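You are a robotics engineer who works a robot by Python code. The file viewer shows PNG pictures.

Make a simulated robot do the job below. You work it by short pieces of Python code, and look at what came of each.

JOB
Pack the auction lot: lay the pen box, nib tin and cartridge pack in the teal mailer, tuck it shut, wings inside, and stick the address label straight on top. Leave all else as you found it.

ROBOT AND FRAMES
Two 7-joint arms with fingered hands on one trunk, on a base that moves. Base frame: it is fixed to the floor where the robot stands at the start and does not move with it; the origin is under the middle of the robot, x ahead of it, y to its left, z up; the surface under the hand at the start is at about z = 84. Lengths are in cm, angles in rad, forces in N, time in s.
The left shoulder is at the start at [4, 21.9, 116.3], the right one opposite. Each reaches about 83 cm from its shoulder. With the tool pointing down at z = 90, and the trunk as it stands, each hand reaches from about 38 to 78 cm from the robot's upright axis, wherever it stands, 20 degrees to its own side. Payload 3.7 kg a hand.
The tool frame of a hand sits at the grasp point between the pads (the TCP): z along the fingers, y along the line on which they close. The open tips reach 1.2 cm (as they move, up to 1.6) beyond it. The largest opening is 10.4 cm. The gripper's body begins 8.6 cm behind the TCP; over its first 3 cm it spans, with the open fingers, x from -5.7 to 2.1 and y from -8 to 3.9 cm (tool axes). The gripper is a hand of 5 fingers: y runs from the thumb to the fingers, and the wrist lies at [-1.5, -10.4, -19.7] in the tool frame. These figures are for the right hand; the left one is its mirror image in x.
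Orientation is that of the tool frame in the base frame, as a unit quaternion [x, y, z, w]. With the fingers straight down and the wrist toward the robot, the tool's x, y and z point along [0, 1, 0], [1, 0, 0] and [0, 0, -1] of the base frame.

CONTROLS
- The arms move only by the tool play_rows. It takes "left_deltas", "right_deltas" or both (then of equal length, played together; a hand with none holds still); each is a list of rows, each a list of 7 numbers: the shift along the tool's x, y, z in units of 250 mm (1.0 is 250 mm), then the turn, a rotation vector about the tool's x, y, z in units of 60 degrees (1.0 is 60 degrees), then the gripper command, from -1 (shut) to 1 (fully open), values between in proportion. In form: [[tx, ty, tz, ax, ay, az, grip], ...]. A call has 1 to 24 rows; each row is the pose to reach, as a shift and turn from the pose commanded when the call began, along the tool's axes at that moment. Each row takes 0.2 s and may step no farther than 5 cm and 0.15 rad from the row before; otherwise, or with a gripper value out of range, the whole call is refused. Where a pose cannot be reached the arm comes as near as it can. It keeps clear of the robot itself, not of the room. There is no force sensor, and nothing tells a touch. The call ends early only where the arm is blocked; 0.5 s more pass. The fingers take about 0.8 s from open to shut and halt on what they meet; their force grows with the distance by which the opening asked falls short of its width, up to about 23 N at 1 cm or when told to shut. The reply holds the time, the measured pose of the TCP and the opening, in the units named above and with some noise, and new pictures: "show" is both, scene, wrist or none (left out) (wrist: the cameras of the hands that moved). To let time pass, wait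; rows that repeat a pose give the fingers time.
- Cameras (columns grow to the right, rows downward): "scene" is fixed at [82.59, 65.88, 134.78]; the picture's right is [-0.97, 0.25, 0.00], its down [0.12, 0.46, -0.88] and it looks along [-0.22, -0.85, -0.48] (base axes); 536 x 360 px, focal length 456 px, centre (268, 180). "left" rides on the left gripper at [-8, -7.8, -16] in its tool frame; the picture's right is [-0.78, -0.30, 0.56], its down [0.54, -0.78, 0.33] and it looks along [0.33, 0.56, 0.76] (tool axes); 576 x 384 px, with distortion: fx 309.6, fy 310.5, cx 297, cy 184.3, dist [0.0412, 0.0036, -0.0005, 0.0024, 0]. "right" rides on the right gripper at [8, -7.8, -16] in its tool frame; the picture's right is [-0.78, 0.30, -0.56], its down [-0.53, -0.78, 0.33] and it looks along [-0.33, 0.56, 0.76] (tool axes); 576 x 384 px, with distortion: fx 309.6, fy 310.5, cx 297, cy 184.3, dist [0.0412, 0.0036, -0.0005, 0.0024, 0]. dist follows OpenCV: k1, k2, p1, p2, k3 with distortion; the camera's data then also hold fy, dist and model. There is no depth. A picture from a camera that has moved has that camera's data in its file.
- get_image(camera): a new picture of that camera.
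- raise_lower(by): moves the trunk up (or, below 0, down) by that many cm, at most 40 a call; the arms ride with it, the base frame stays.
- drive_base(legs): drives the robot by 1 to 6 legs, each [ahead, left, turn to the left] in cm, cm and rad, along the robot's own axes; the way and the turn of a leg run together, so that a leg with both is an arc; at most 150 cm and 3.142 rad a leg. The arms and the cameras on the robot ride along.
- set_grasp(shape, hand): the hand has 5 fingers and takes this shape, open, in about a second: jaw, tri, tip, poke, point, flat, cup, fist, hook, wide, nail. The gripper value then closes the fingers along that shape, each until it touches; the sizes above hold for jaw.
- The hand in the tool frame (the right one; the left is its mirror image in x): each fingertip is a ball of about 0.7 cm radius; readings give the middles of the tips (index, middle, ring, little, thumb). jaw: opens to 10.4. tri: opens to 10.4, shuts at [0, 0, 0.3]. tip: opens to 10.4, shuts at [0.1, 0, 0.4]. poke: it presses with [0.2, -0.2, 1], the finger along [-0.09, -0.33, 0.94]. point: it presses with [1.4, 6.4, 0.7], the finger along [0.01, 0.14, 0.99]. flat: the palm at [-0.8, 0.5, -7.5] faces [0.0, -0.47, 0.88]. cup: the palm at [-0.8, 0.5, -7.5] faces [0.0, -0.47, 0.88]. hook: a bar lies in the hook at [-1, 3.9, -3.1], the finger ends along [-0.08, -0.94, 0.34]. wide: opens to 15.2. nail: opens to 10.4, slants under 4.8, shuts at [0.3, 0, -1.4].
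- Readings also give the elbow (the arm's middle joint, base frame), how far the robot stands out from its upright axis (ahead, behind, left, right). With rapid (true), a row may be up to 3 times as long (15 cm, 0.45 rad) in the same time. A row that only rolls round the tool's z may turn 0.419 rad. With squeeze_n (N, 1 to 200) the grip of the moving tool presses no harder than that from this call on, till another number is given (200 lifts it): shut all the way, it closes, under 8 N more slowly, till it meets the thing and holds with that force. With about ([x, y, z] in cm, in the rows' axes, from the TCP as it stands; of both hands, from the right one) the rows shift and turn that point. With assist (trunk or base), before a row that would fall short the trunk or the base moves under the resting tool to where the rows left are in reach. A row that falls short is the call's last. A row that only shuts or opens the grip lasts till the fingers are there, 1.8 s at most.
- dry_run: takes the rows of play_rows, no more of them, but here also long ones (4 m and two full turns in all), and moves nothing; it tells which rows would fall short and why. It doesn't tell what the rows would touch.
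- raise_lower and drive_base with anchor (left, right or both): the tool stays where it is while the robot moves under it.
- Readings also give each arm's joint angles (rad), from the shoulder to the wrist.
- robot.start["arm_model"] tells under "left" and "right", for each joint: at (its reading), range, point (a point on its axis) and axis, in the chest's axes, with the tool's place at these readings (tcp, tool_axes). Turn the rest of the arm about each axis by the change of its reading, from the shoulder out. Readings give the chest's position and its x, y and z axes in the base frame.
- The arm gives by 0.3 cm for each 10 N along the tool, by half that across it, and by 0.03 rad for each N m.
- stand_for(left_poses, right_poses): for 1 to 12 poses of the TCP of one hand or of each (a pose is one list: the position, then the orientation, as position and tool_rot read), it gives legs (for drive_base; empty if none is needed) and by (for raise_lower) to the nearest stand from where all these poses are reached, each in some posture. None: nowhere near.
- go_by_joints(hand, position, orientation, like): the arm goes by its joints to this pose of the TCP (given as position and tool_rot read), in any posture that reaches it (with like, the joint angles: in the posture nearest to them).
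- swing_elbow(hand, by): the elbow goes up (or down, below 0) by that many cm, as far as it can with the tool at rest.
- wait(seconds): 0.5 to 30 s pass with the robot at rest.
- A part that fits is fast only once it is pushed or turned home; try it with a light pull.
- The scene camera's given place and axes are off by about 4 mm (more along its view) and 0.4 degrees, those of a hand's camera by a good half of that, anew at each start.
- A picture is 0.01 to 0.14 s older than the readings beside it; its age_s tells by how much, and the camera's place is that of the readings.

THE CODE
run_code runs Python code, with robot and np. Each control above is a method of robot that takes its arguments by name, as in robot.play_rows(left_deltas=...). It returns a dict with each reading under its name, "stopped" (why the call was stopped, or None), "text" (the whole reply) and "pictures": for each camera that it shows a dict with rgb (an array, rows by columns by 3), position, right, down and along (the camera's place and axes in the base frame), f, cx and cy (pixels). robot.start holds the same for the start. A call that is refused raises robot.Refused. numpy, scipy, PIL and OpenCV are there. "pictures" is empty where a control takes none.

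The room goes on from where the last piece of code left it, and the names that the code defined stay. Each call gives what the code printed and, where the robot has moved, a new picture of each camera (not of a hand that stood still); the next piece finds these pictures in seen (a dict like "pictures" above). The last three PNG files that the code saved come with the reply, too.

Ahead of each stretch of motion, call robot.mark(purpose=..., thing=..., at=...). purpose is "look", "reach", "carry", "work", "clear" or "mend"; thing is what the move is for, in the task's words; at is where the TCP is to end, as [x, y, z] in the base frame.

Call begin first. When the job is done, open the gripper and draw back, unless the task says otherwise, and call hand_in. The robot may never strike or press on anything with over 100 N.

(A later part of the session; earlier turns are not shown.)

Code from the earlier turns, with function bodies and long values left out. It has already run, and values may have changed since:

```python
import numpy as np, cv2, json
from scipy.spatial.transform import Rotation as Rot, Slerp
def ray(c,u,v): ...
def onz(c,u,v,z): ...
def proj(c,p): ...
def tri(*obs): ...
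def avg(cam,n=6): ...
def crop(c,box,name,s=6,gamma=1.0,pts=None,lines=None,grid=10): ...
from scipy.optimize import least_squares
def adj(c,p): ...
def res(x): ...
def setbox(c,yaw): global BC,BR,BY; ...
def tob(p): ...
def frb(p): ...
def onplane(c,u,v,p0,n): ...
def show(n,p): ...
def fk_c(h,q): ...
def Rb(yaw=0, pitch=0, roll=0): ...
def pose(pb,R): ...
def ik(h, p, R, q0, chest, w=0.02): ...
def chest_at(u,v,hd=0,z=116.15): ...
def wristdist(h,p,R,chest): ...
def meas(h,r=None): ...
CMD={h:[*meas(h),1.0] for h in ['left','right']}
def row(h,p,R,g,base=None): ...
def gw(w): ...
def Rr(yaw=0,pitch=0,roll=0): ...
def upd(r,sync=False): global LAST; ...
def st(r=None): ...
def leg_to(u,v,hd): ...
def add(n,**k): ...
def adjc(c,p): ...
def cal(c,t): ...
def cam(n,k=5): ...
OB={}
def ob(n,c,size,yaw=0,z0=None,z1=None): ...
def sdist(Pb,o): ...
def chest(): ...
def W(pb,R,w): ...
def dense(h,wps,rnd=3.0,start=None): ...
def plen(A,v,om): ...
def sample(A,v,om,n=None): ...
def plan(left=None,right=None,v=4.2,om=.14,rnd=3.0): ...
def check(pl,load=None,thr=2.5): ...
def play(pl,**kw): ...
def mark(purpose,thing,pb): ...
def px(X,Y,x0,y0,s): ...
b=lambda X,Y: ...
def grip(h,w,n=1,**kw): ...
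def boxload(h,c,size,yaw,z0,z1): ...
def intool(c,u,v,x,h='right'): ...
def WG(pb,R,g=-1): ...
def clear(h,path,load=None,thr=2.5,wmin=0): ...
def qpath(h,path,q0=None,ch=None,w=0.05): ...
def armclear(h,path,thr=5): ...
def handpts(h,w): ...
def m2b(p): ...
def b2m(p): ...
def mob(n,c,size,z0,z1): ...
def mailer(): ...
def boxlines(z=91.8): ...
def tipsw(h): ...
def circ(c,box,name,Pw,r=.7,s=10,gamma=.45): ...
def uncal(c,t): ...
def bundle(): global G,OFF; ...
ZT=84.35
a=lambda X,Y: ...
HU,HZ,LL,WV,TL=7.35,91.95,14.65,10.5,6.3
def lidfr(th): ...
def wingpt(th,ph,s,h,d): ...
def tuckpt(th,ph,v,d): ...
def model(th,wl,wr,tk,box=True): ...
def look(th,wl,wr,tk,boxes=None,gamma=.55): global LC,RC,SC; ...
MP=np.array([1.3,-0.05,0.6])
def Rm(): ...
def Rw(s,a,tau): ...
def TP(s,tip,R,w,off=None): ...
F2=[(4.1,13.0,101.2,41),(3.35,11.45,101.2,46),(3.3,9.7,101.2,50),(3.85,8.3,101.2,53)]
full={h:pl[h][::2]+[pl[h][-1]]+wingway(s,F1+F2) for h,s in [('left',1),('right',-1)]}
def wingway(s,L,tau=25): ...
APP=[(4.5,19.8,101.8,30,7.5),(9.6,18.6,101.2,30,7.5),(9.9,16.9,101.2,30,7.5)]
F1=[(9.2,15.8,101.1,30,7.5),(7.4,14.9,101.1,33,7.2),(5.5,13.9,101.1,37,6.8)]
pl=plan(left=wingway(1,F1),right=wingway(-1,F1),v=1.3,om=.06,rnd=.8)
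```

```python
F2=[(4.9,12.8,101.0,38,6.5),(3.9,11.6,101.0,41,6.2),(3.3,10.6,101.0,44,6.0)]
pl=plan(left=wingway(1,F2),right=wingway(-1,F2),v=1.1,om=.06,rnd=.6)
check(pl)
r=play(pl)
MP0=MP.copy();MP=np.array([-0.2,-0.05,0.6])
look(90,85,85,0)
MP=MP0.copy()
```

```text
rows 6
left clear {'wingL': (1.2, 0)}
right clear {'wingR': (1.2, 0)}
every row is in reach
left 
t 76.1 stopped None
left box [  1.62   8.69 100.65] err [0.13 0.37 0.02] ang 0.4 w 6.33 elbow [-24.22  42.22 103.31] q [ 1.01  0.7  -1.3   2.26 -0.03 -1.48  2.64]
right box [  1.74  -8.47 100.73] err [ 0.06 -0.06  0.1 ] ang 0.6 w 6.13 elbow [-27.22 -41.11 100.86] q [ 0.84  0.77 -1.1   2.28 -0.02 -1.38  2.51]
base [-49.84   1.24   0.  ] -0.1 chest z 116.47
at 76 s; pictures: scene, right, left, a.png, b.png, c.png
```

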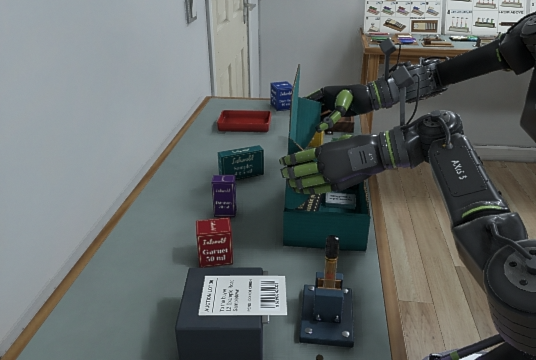

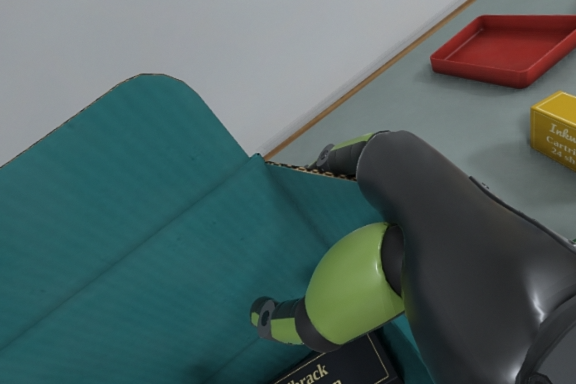

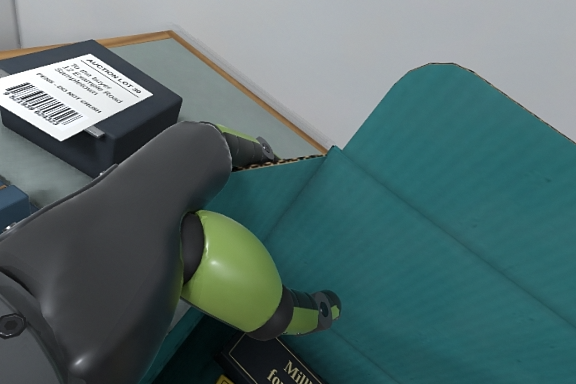

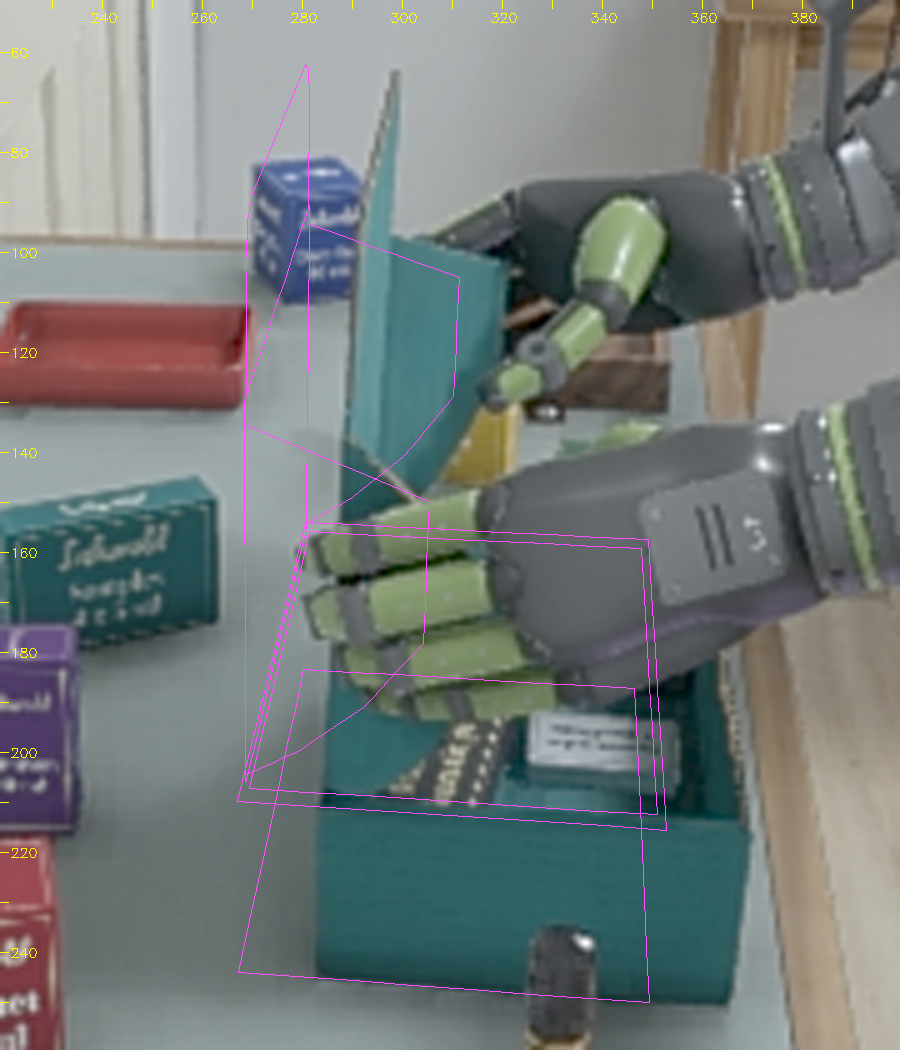

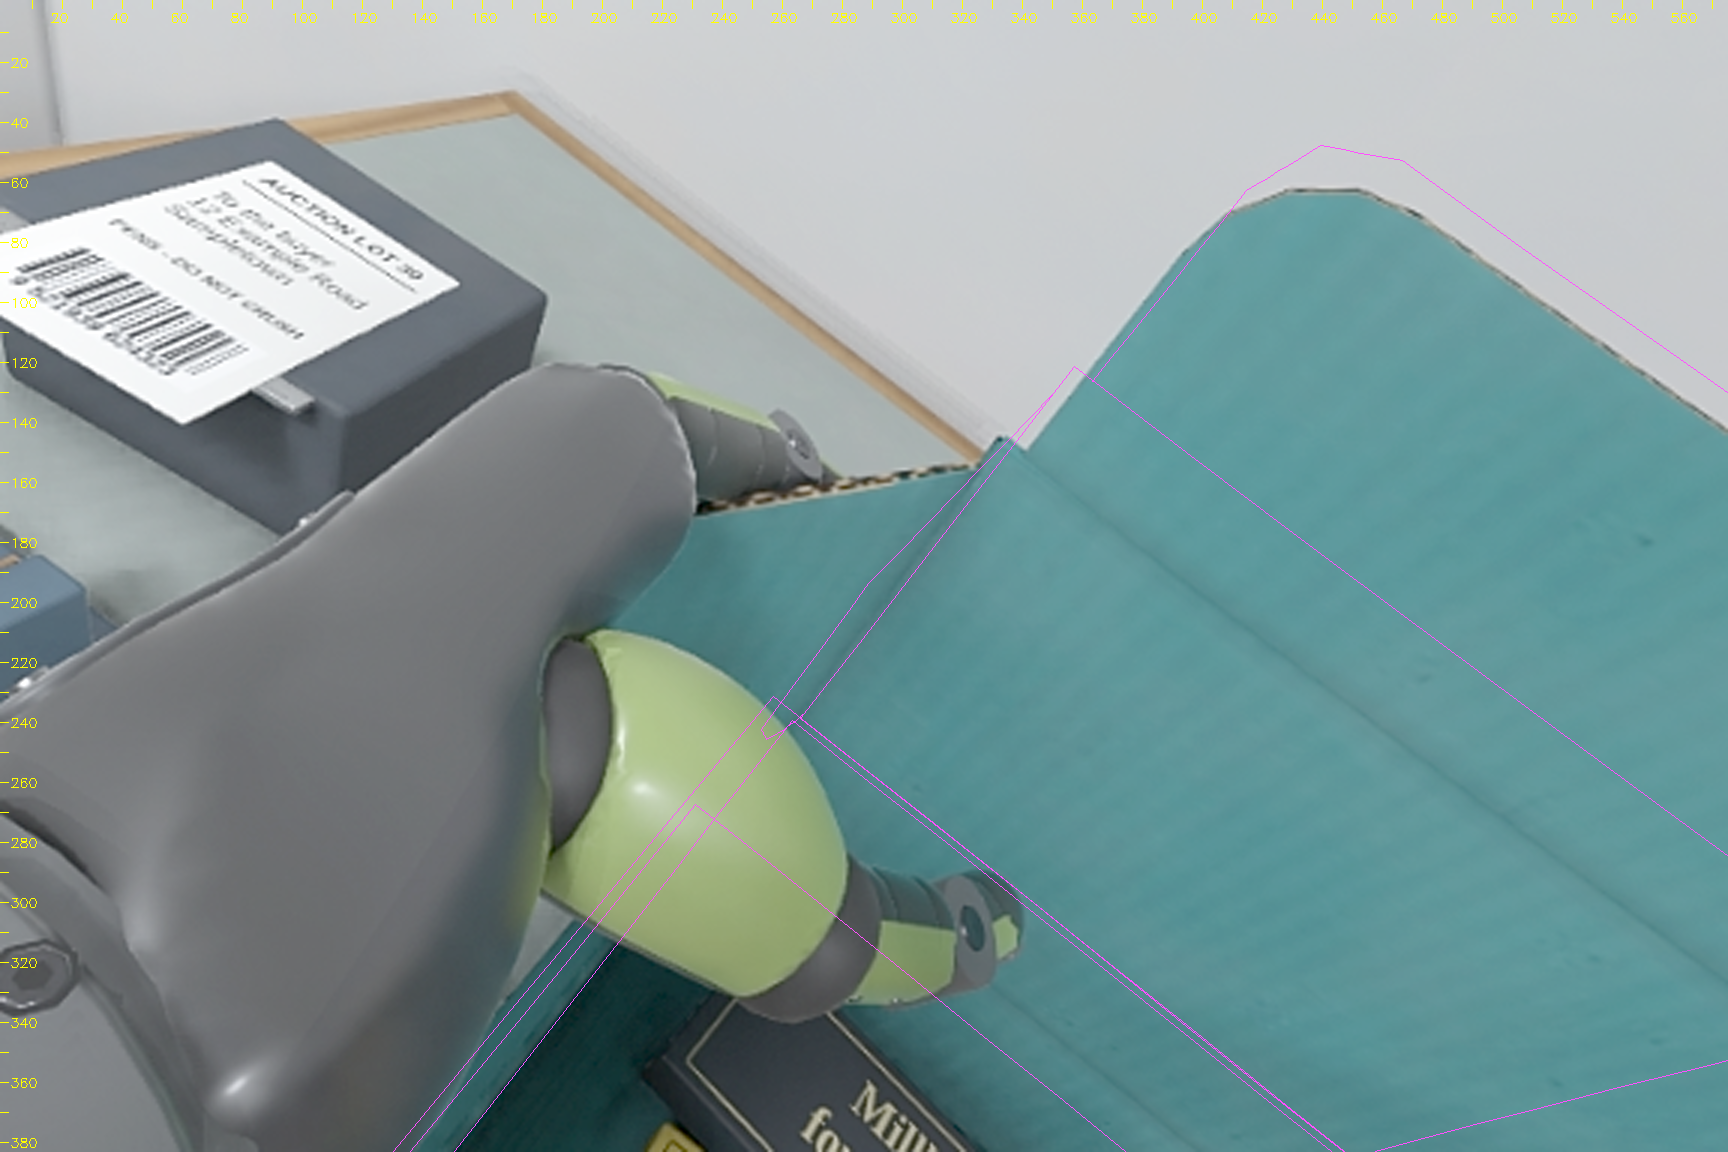

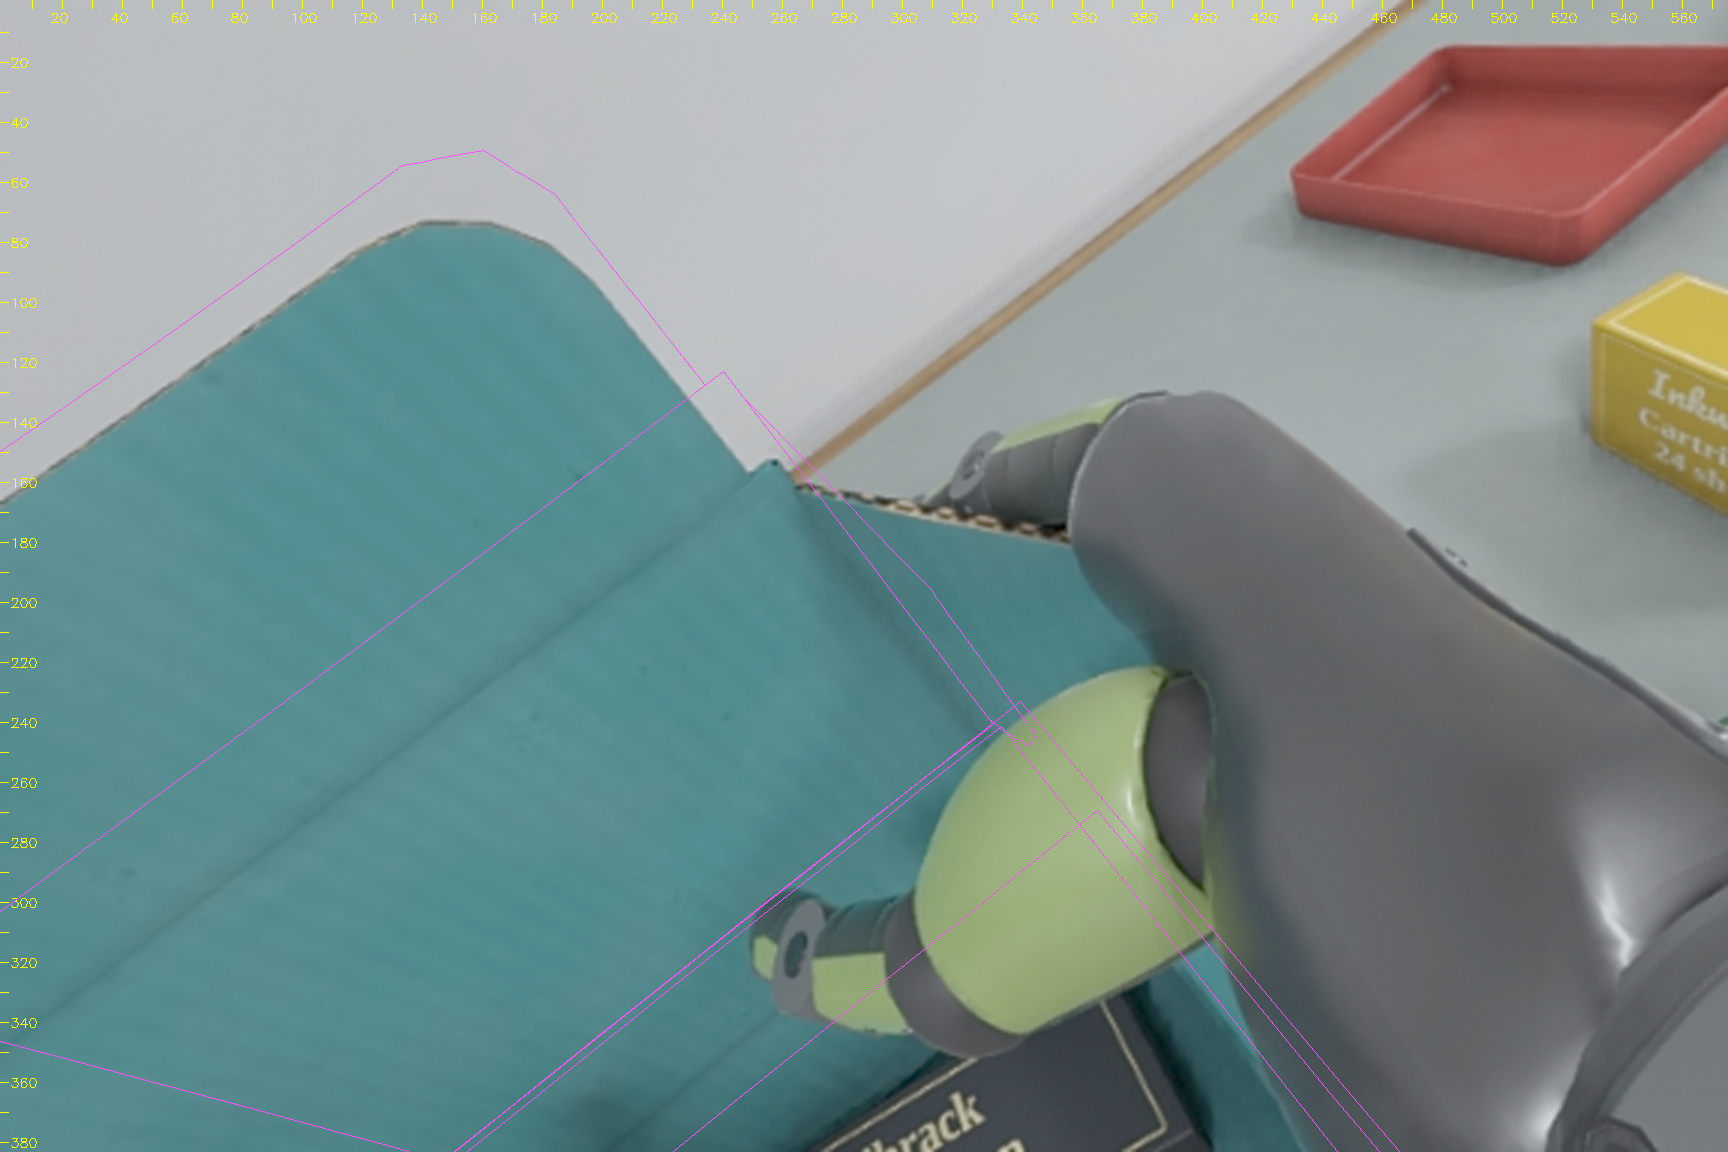

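```python
HZ,LL=91.9,14.5
WO=[(0.3,0),(1.6,2.0),(3.6,4.2),(6.25,6.2),(11.5,6.2),(13.7,0)]
ST=dict(th=86,wl=50,wr=50,tk=0)
def mpt(n,S):
    th,wl,wr,tk=S['th'],S['wl'],S['wr'],S['tk'];o,e,nn=lidfr(th)
    D={'LFt':[-7.5,11.6,91.8],'LFb':[-7.5,11.6,ZT],'LBt':[7.5,11.6,91.8],'LBb':[7.5,11.6,ZT],'RFt':[-7.5,-11.6,91.8],'RFb':[-7.5,-11.6,ZT],'RBt':[7.5,-11.6,91.8],'RBb':[7.5,-11.6,ZT],
       'lidL':o+e*LL+[0,WV,0],'lidR':o+e*LL-[0,WV,0],'hL':o+[0,WV,0],'hR':o-[0,WV,0]}
    for s,k,p in [(1,'L',wl),(-1,'R',wr)]:
        D['wroot'+k]=wingpt(th,p,s,13.7,0);D['wtip'+k]=wingpt(th,p,s,11.5,6.2);D['w2'+k]=wingpt(th,p,s,6.25,6.2)
        D['t0'+k]=tuckpt(th,tk,s*10,0);D['t1'+k]=tuckpt(th,tk,s*10,6.3)
    return np.array(D[n],float)
def fit(O,free=('th','wl','wr','tk')):
    global MP
    MPs=MP.copy();x0=np.r_[MP,[ST[k] for k in free]]
    def f(x):
        global MP
        MP=x[:3];S=dict(ST);S.update(zip(free,x[3:]));r=[]
        for c,n,uv in O:
            o,d=ray(c,*uv)
            if isinstance(n,str):
                p=frb(m2b(mpt(n,S)))-o;r+=list(np.cross(p,d)/.25)
            else:
                a,b=[frb(m2b(mpt(k,S))) for k in n];m=np.cross(b-a,d);r.append((a-o)@m/np.linalg.norm(m)/.25)
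        return np.r_[r,(x-x0)/np.r_[5,5,10,[60]*len(free)]]
    s=least_squares(f,x0,loss='soft_l1');MP=s.x[:3].copy();ST.update(zip(free,s.x[3:].round(1)));print('MP',MP,ST,'cost',round(s.cost,1))
sc=lambda X,Y:px(X,Y,220,50,5)
hc=lambda X,Y:px(X,Y,0,0,3)
MP=np.array([-3.,0,0.6])
fit([(SC,'LBt',sc(320,797)),(SC,'LFt',sc(749,828)),(SC,'LFb',sc(730,1003)),(SC,'LBb',sc(318,977)),(LC,'lidL',hc(1003,437)),(RC,'lidR',hc(775,460)),
     (LC,('wrootL','wtipL'),hc(700,510)),(RC,('wrootR','wtipR'),hc(1072,540)),(SC,'wtipR',sc(508,262)),(SC,('wrootL','wtipL'),sc(415,500)),(LC,('t1L','t1R'),hc(1700,410)),(RC,('t1L','t1R'),hc(30,483))])
for h in ['left','right']: print(b2m(tob(tipsw(h))))
```

```text
MP [-2.94 -0.1   1.51] {'th': np.float64(86.4), 'wl': np.float64(44.8), 'wr': np.float64(52.7), 'tk': np.float64(-10.8)} cost 2.7
[[  7.95  10.9  101.08]
 [  7.39  11.4   99.57]
 [  6.6   12.22  98.12]
 [  5.4   13.45  97.42]
 [  2.32   5.75 100.47]]
[[  7.46 -10.84 101.16]
 [  6.94 -11.4   99.58]
 [  6.13 -12.14  98.2 ]
 [  5.05 -13.42  97.51]
 [  2.13  -5.54 100.61]]
at 76 s; pictures: none, as the robot has not moved
```

```python
def Wm(pm,R,w): return (frb(m2b(pm)),R,(-1 if w<=0 else gw(w)))
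pl=plan(**{h:[Wm(wingpt(88,42,s,9.2,4.3),Rw(s,42,25),6)] for h,s in [('left',1),('right',-1)]},v=1.6)
for n in ['wingL','wingR']: OB.pop(n,None)
_mailer=mailer
def mailer():
    _mailer()
    for n in ['wingL','wingR','tuck','lid']: OB.pop(n,None)
    mob('back',(7.35,0),(.3,21),ZT,91.8)
mailer()
for n in ['penbox','nibin']: OB.pop(n,None)
check(pl)
mark('mend','mailer wings',tob(pl['left'][-1][0]))
r=play(pl)
look(88,25,25,0)
```

```text
rows 6
left clear {}
right clear {}
every row is in reach
left 
t 77.8 stopped None
left box [  0.84  13.8  101.11] err [-0.01  0.1   0.12] ang 0.3 w 6.3 elbow [-27.05  46.03 104.61] q [ 0.99  0.86 -1.26  2.33 -0.   -1.44  2.67]
right box [  1.67 -13.54 100.92] err [ 0.09  0.13 -0.07] ang 0.3 w 6.06 elbow [-30.63 -45.3  103.74] q [ 0.81  0.95 -1.05  2.32  0.04 -1.25  2.54]
base [-49.84   1.25   0.  ] -0.1 chest z 116.38
at 78 s; pictures: scene, right, left, a.png, b.png, c.png
```

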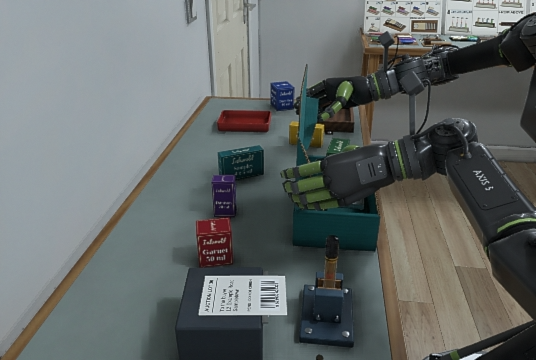

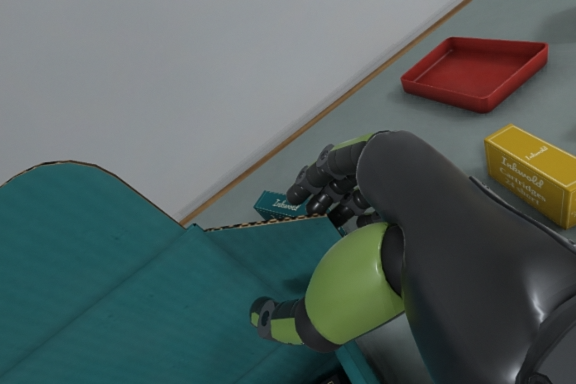

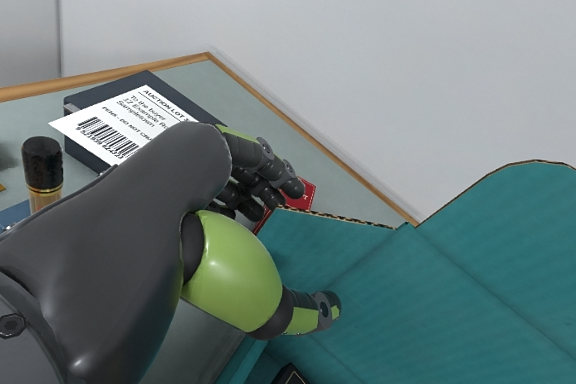

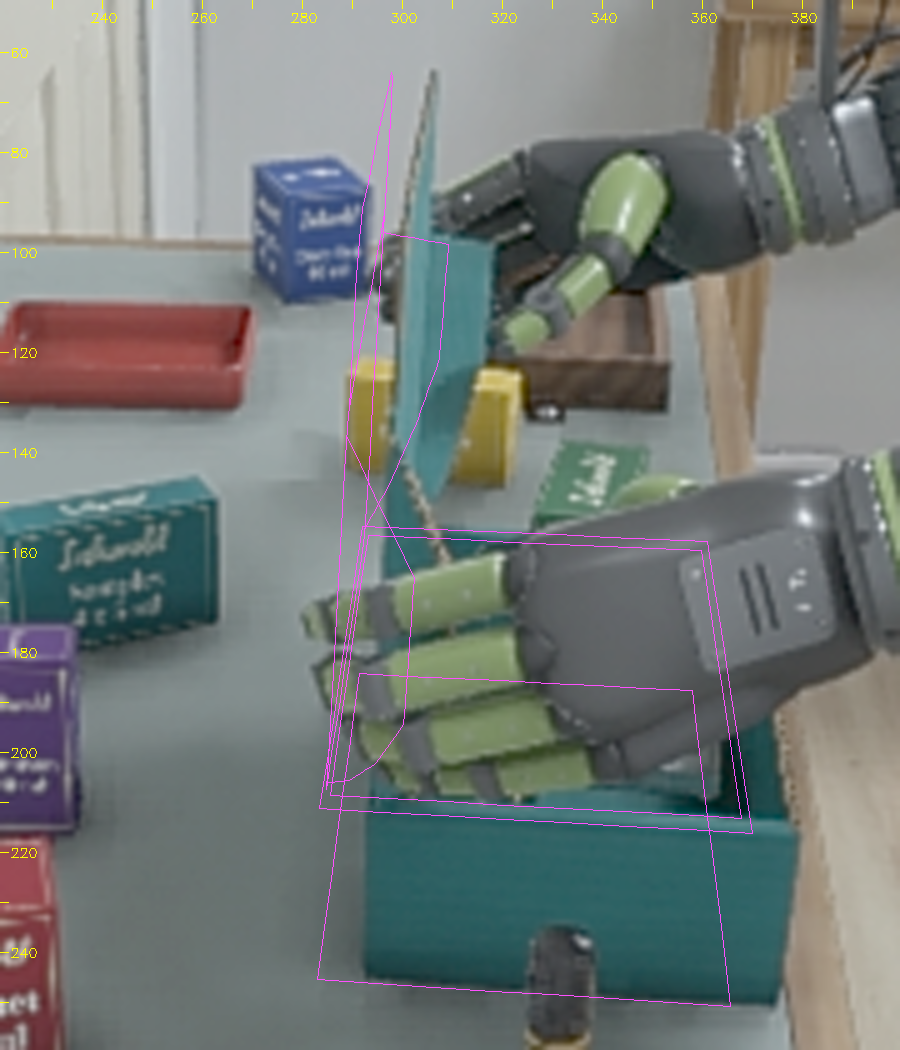

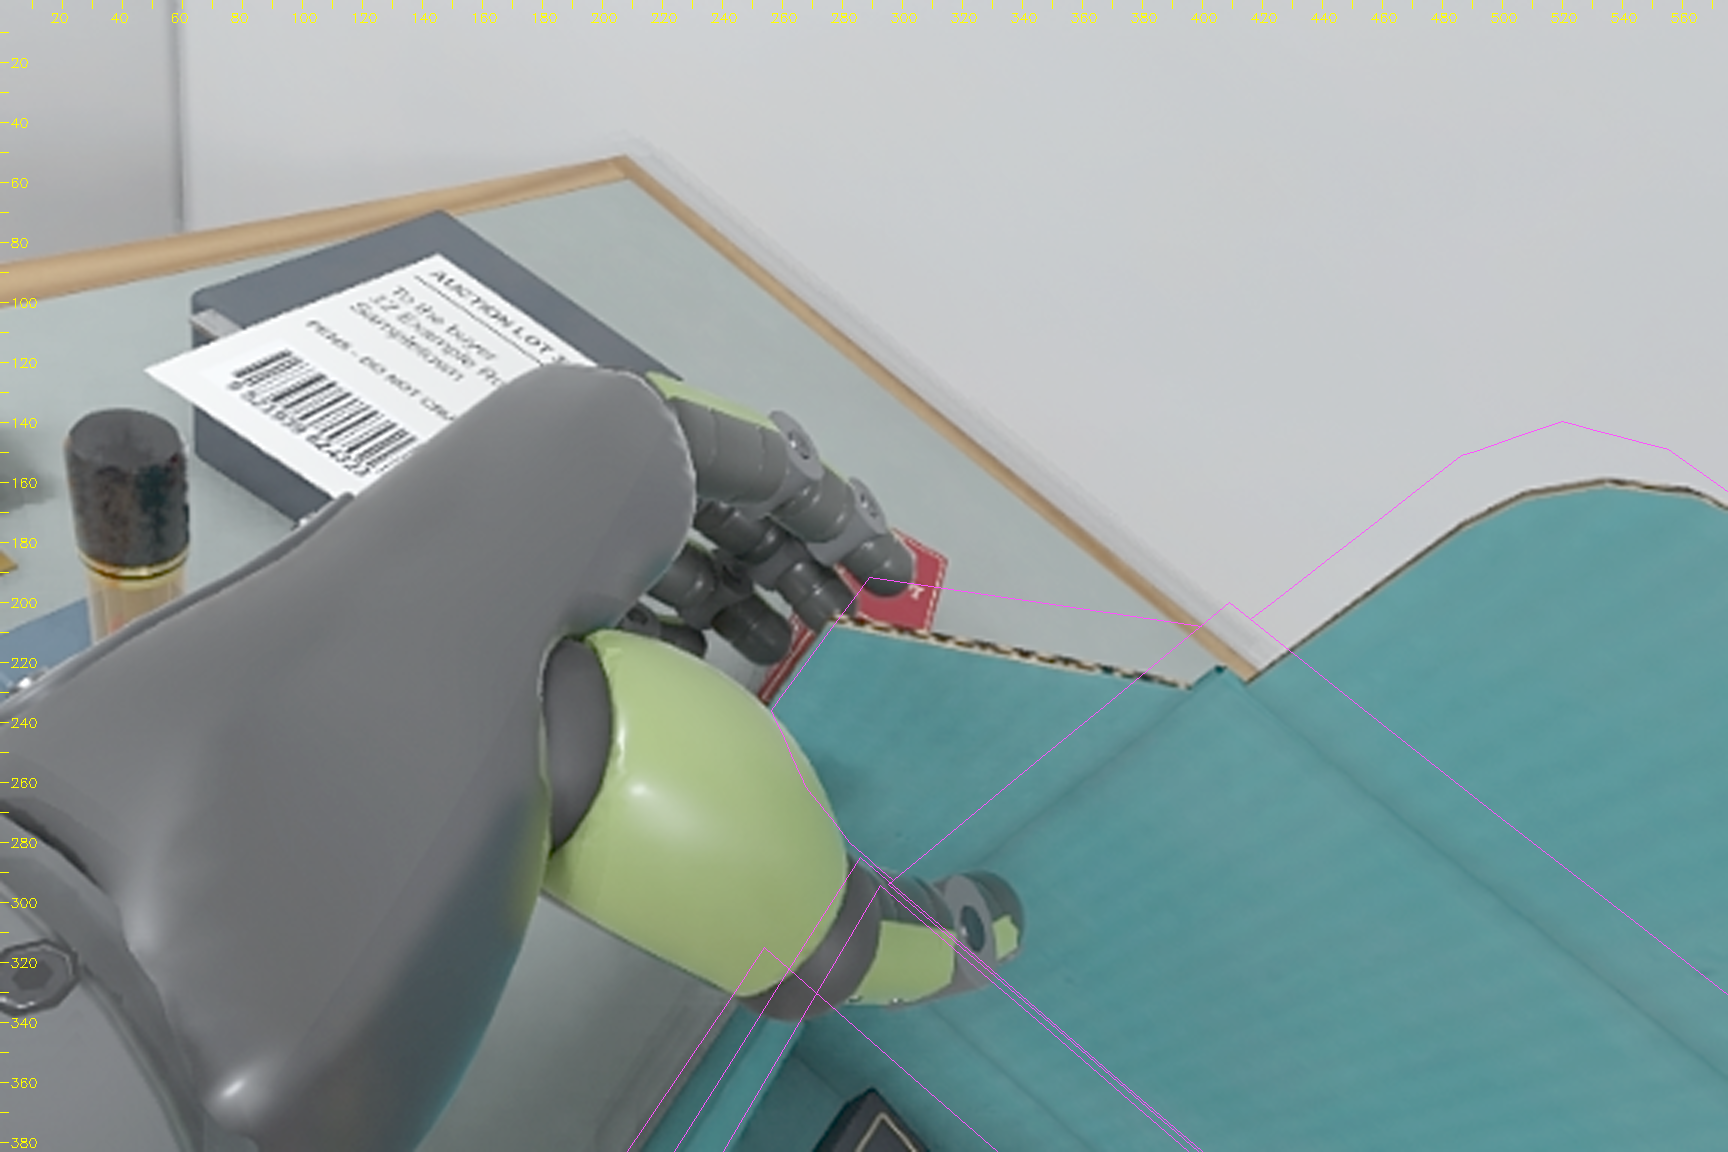

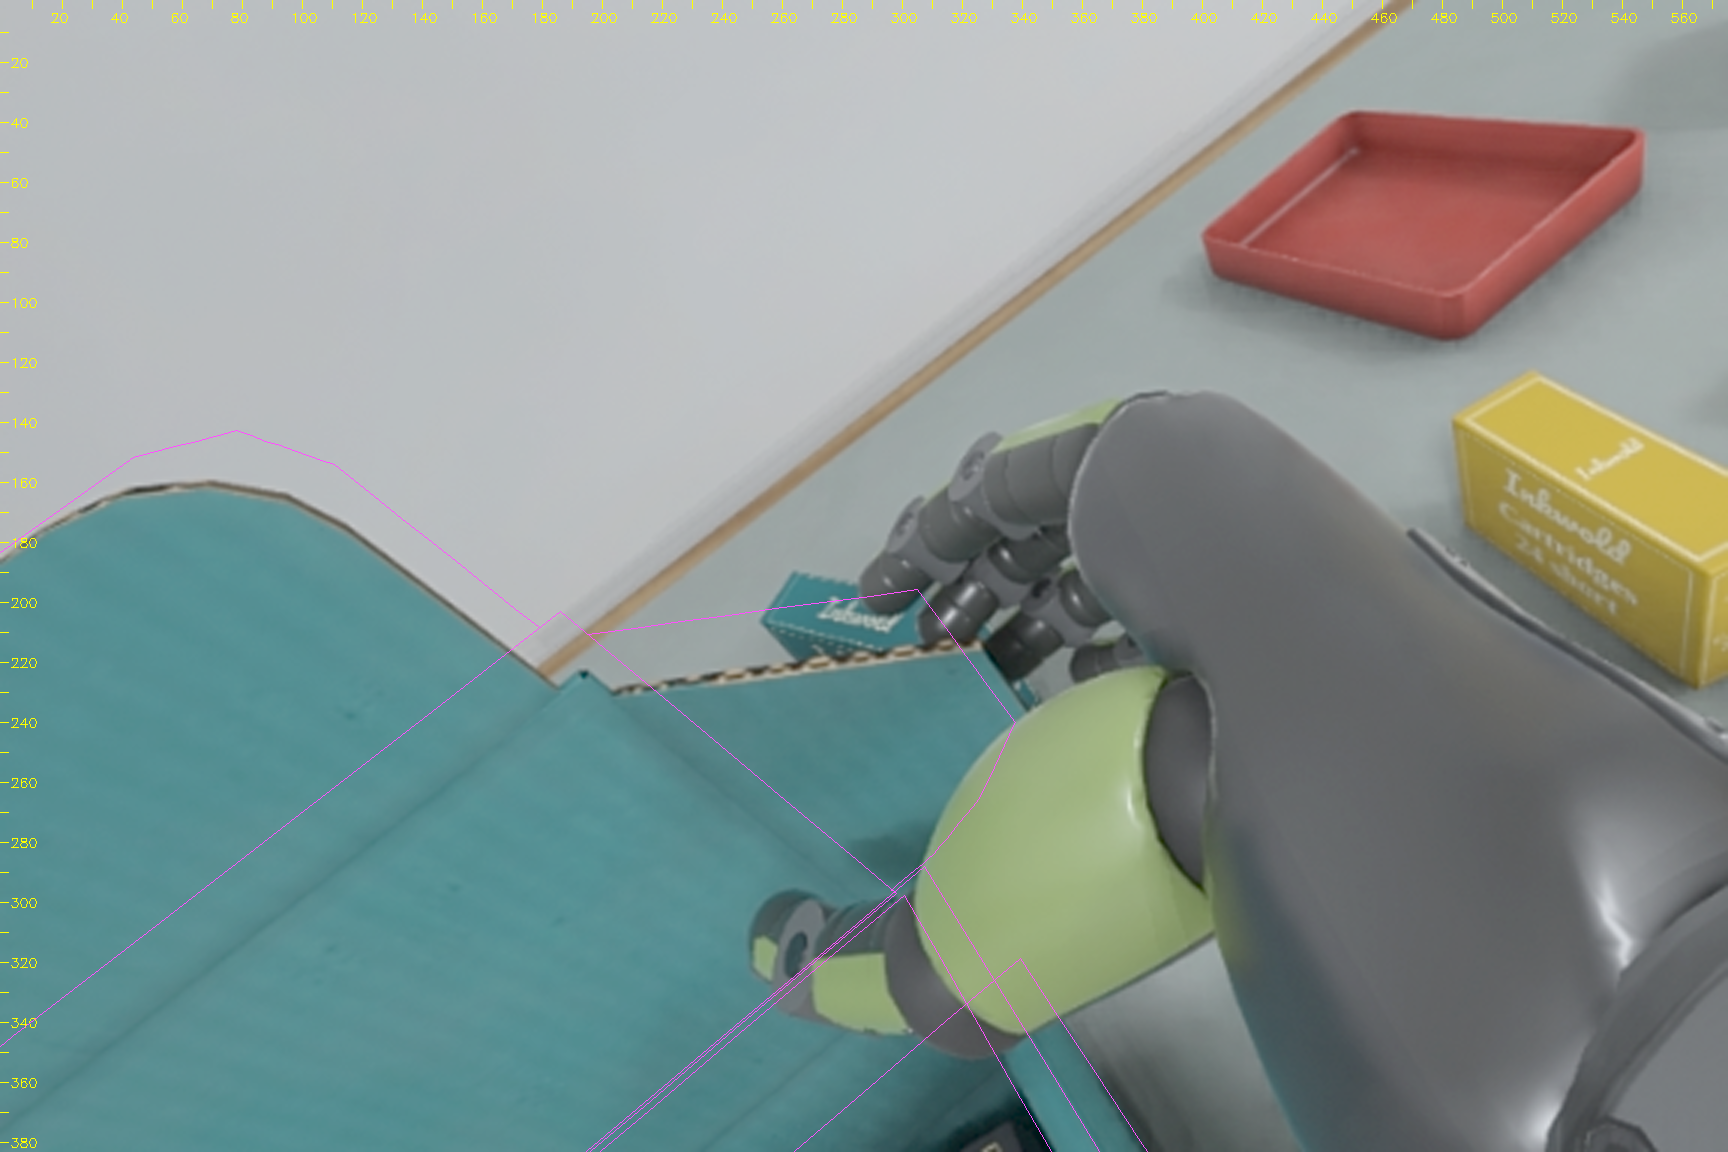

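```python
ST.update(th=88,wl=27,wr=27,tk=0);MP=np.array([-4.5,0,1.5])
fit([(SC,'LBt',sc(366,805)),(SC,'LFt',sc(798,830)),(SC,'LFb',sc(775,1005)),(SC,'LBb',sc(365,977)),(LC,'lidL',hc(1222,667)),(RC,'lidR',hc(585,672)),
     (LC,'wtipL',hc(835,620)),(RC,'wtipR',hc(982,647)),(SC,'wtipR',sc(496,243)),(SC,('wrootL','wtipL'),sc(445,560)),(LC,('hL','lidL'),hc(1000,850)),(RC,('hR','lidR'),hc(860,925))],free=('th','wl','wr'))
for h in ['left','right']: print(b2m(tob(tipsw(h))),b2m(tob(meas(h)[0])))
print(mpt('wtipL',ST),mpt('wtipR',ST))
```

```text
MP [-4.74 -0.3   0.81] {'th': np.float64(86.8), 'wl': np.float64(19.8), 'wr': np.float64(23.9), 'tk': 0} cost 3.7
[[  8.62  16.35 101.5 ]
 [  8.07  16.95  99.92]
 [  7.24  17.6   98.62]
 [  6.25  18.94  97.8 ]
 [  3.39  10.92 100.99]] [  5.78  14.03 101.11]
[[  9.2  -15.62 101.3 ]
 [  8.62 -16.15  99.72]
 [  7.89 -16.96  98.37]
 [  6.77 -18.28  97.53]
 [  3.89 -10.37 100.82]] [  6.22 -13.33 100.92]
[  4.61  16.33 103.26] [  4.2  -16.17 103.24]
at 78 s; pictures: none, as the robot has not moved
```

```python
mark('work','mailer wings',[1.8,9.9,101])
r=play({h:[(CMD[h][0],CMD[h][1],-1)] for h in ['left','right']},squeeze_n=8)
for h in ['left','right']: print(np.array(r[h+'_fingertips']))
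MPa=MP.copy()
def way(s):
    global MP
    out=[]
    for du,ph,a in [(-2.4,60,34),(-1.6,80,26),(-1.0,97,22)]:
        MP=np.array([du,0,0.5]);out.append(Wm(wingpt(88,ph,s,9.15,4.3),Rw(s,a,25),0))
    return out
pl=plan(left=way(1),right=way(-1),v=.9,om=.06,rnd=.6);check(pl)
r=play(pl)
look(88,97,97,0)
for h in ['left','right']: print(np.array(r[h+'_fingertips']))
```

```text
t 80.3 stopped None
left box [  0.8   13.74 101.03] err [-0.05  0.03  0.04] ang 0.3 w 0.02 elbow [-27.05  46.03 104.61] q [ 0.99  0.86 -1.26  2.33  0.   -1.44  2.67]
right box [  1.57 -13.46 101.  ] err [-0.01  0.22  0.01] ang 0.4 w 0.24 elbow [-30.99 -45.42 103.49] q [ 0.81  0.95 -1.05  2.32  0.04 -1.25  2.53]
base [-49.84   1.25   0.  ] -0.1 chest z 116.38
[[-0.59  0.4   0.32]
 [ 1.14  0.63  0.33]
 [ 2.78  1.41  0.04]
 [ 4.42  0.36 -1.18]
 [-0.06 -1.07  0.43]]
[[ 0.59  0.3   0.3 ]
 [-1.14  0.65  0.34]
 [-2.72  0.93  0.  ]
 [-4.24  1.64 -1.19]
 [ 0.03 -1.17  0.3 ]]
rows 9
left clear {}
right clear {}
every row is in reach
left 
t 82.7 stopped None
left box [  1.67  10.58 101.1 ] err [-0.01  0.58  0.2 ] ang 1.3 w 0.02 elbow [-22.71  34.9   98.04] q [ 0.88  0.42 -1.18  2.17 -0.27 -1.95  2.59]
right box [  1.81 -10.36 101.14] err [-0.04 -0.41  0.24] ang 1.1 w 0.0 elbow [-24.67 -34.08  97.21] q [ 0.8   0.5  -1.08  2.22 -0.28 -1.86  2.52]
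base [-49.84   1.25   0.  ] -0.1 chest z 116.3
[[-0.77  0.65  0.44]
 [ 1.08  0.55  0.27]
 [ 2.86  1.39 -0.11]
 [ 4.13  0.26 -1.29]
 [-0.05 -0.86  0.26]]
[[ 0.61  0.99  0.59]
 [-1.13  0.62  0.33]
 [-2.68  0.54 -0.09]
 [-4.4   1.26 -1.11]
 [ 0.15 -0.89  0.12]]
at 83 s; pictures: scene, right, left, a.png, b.png, c.png
```

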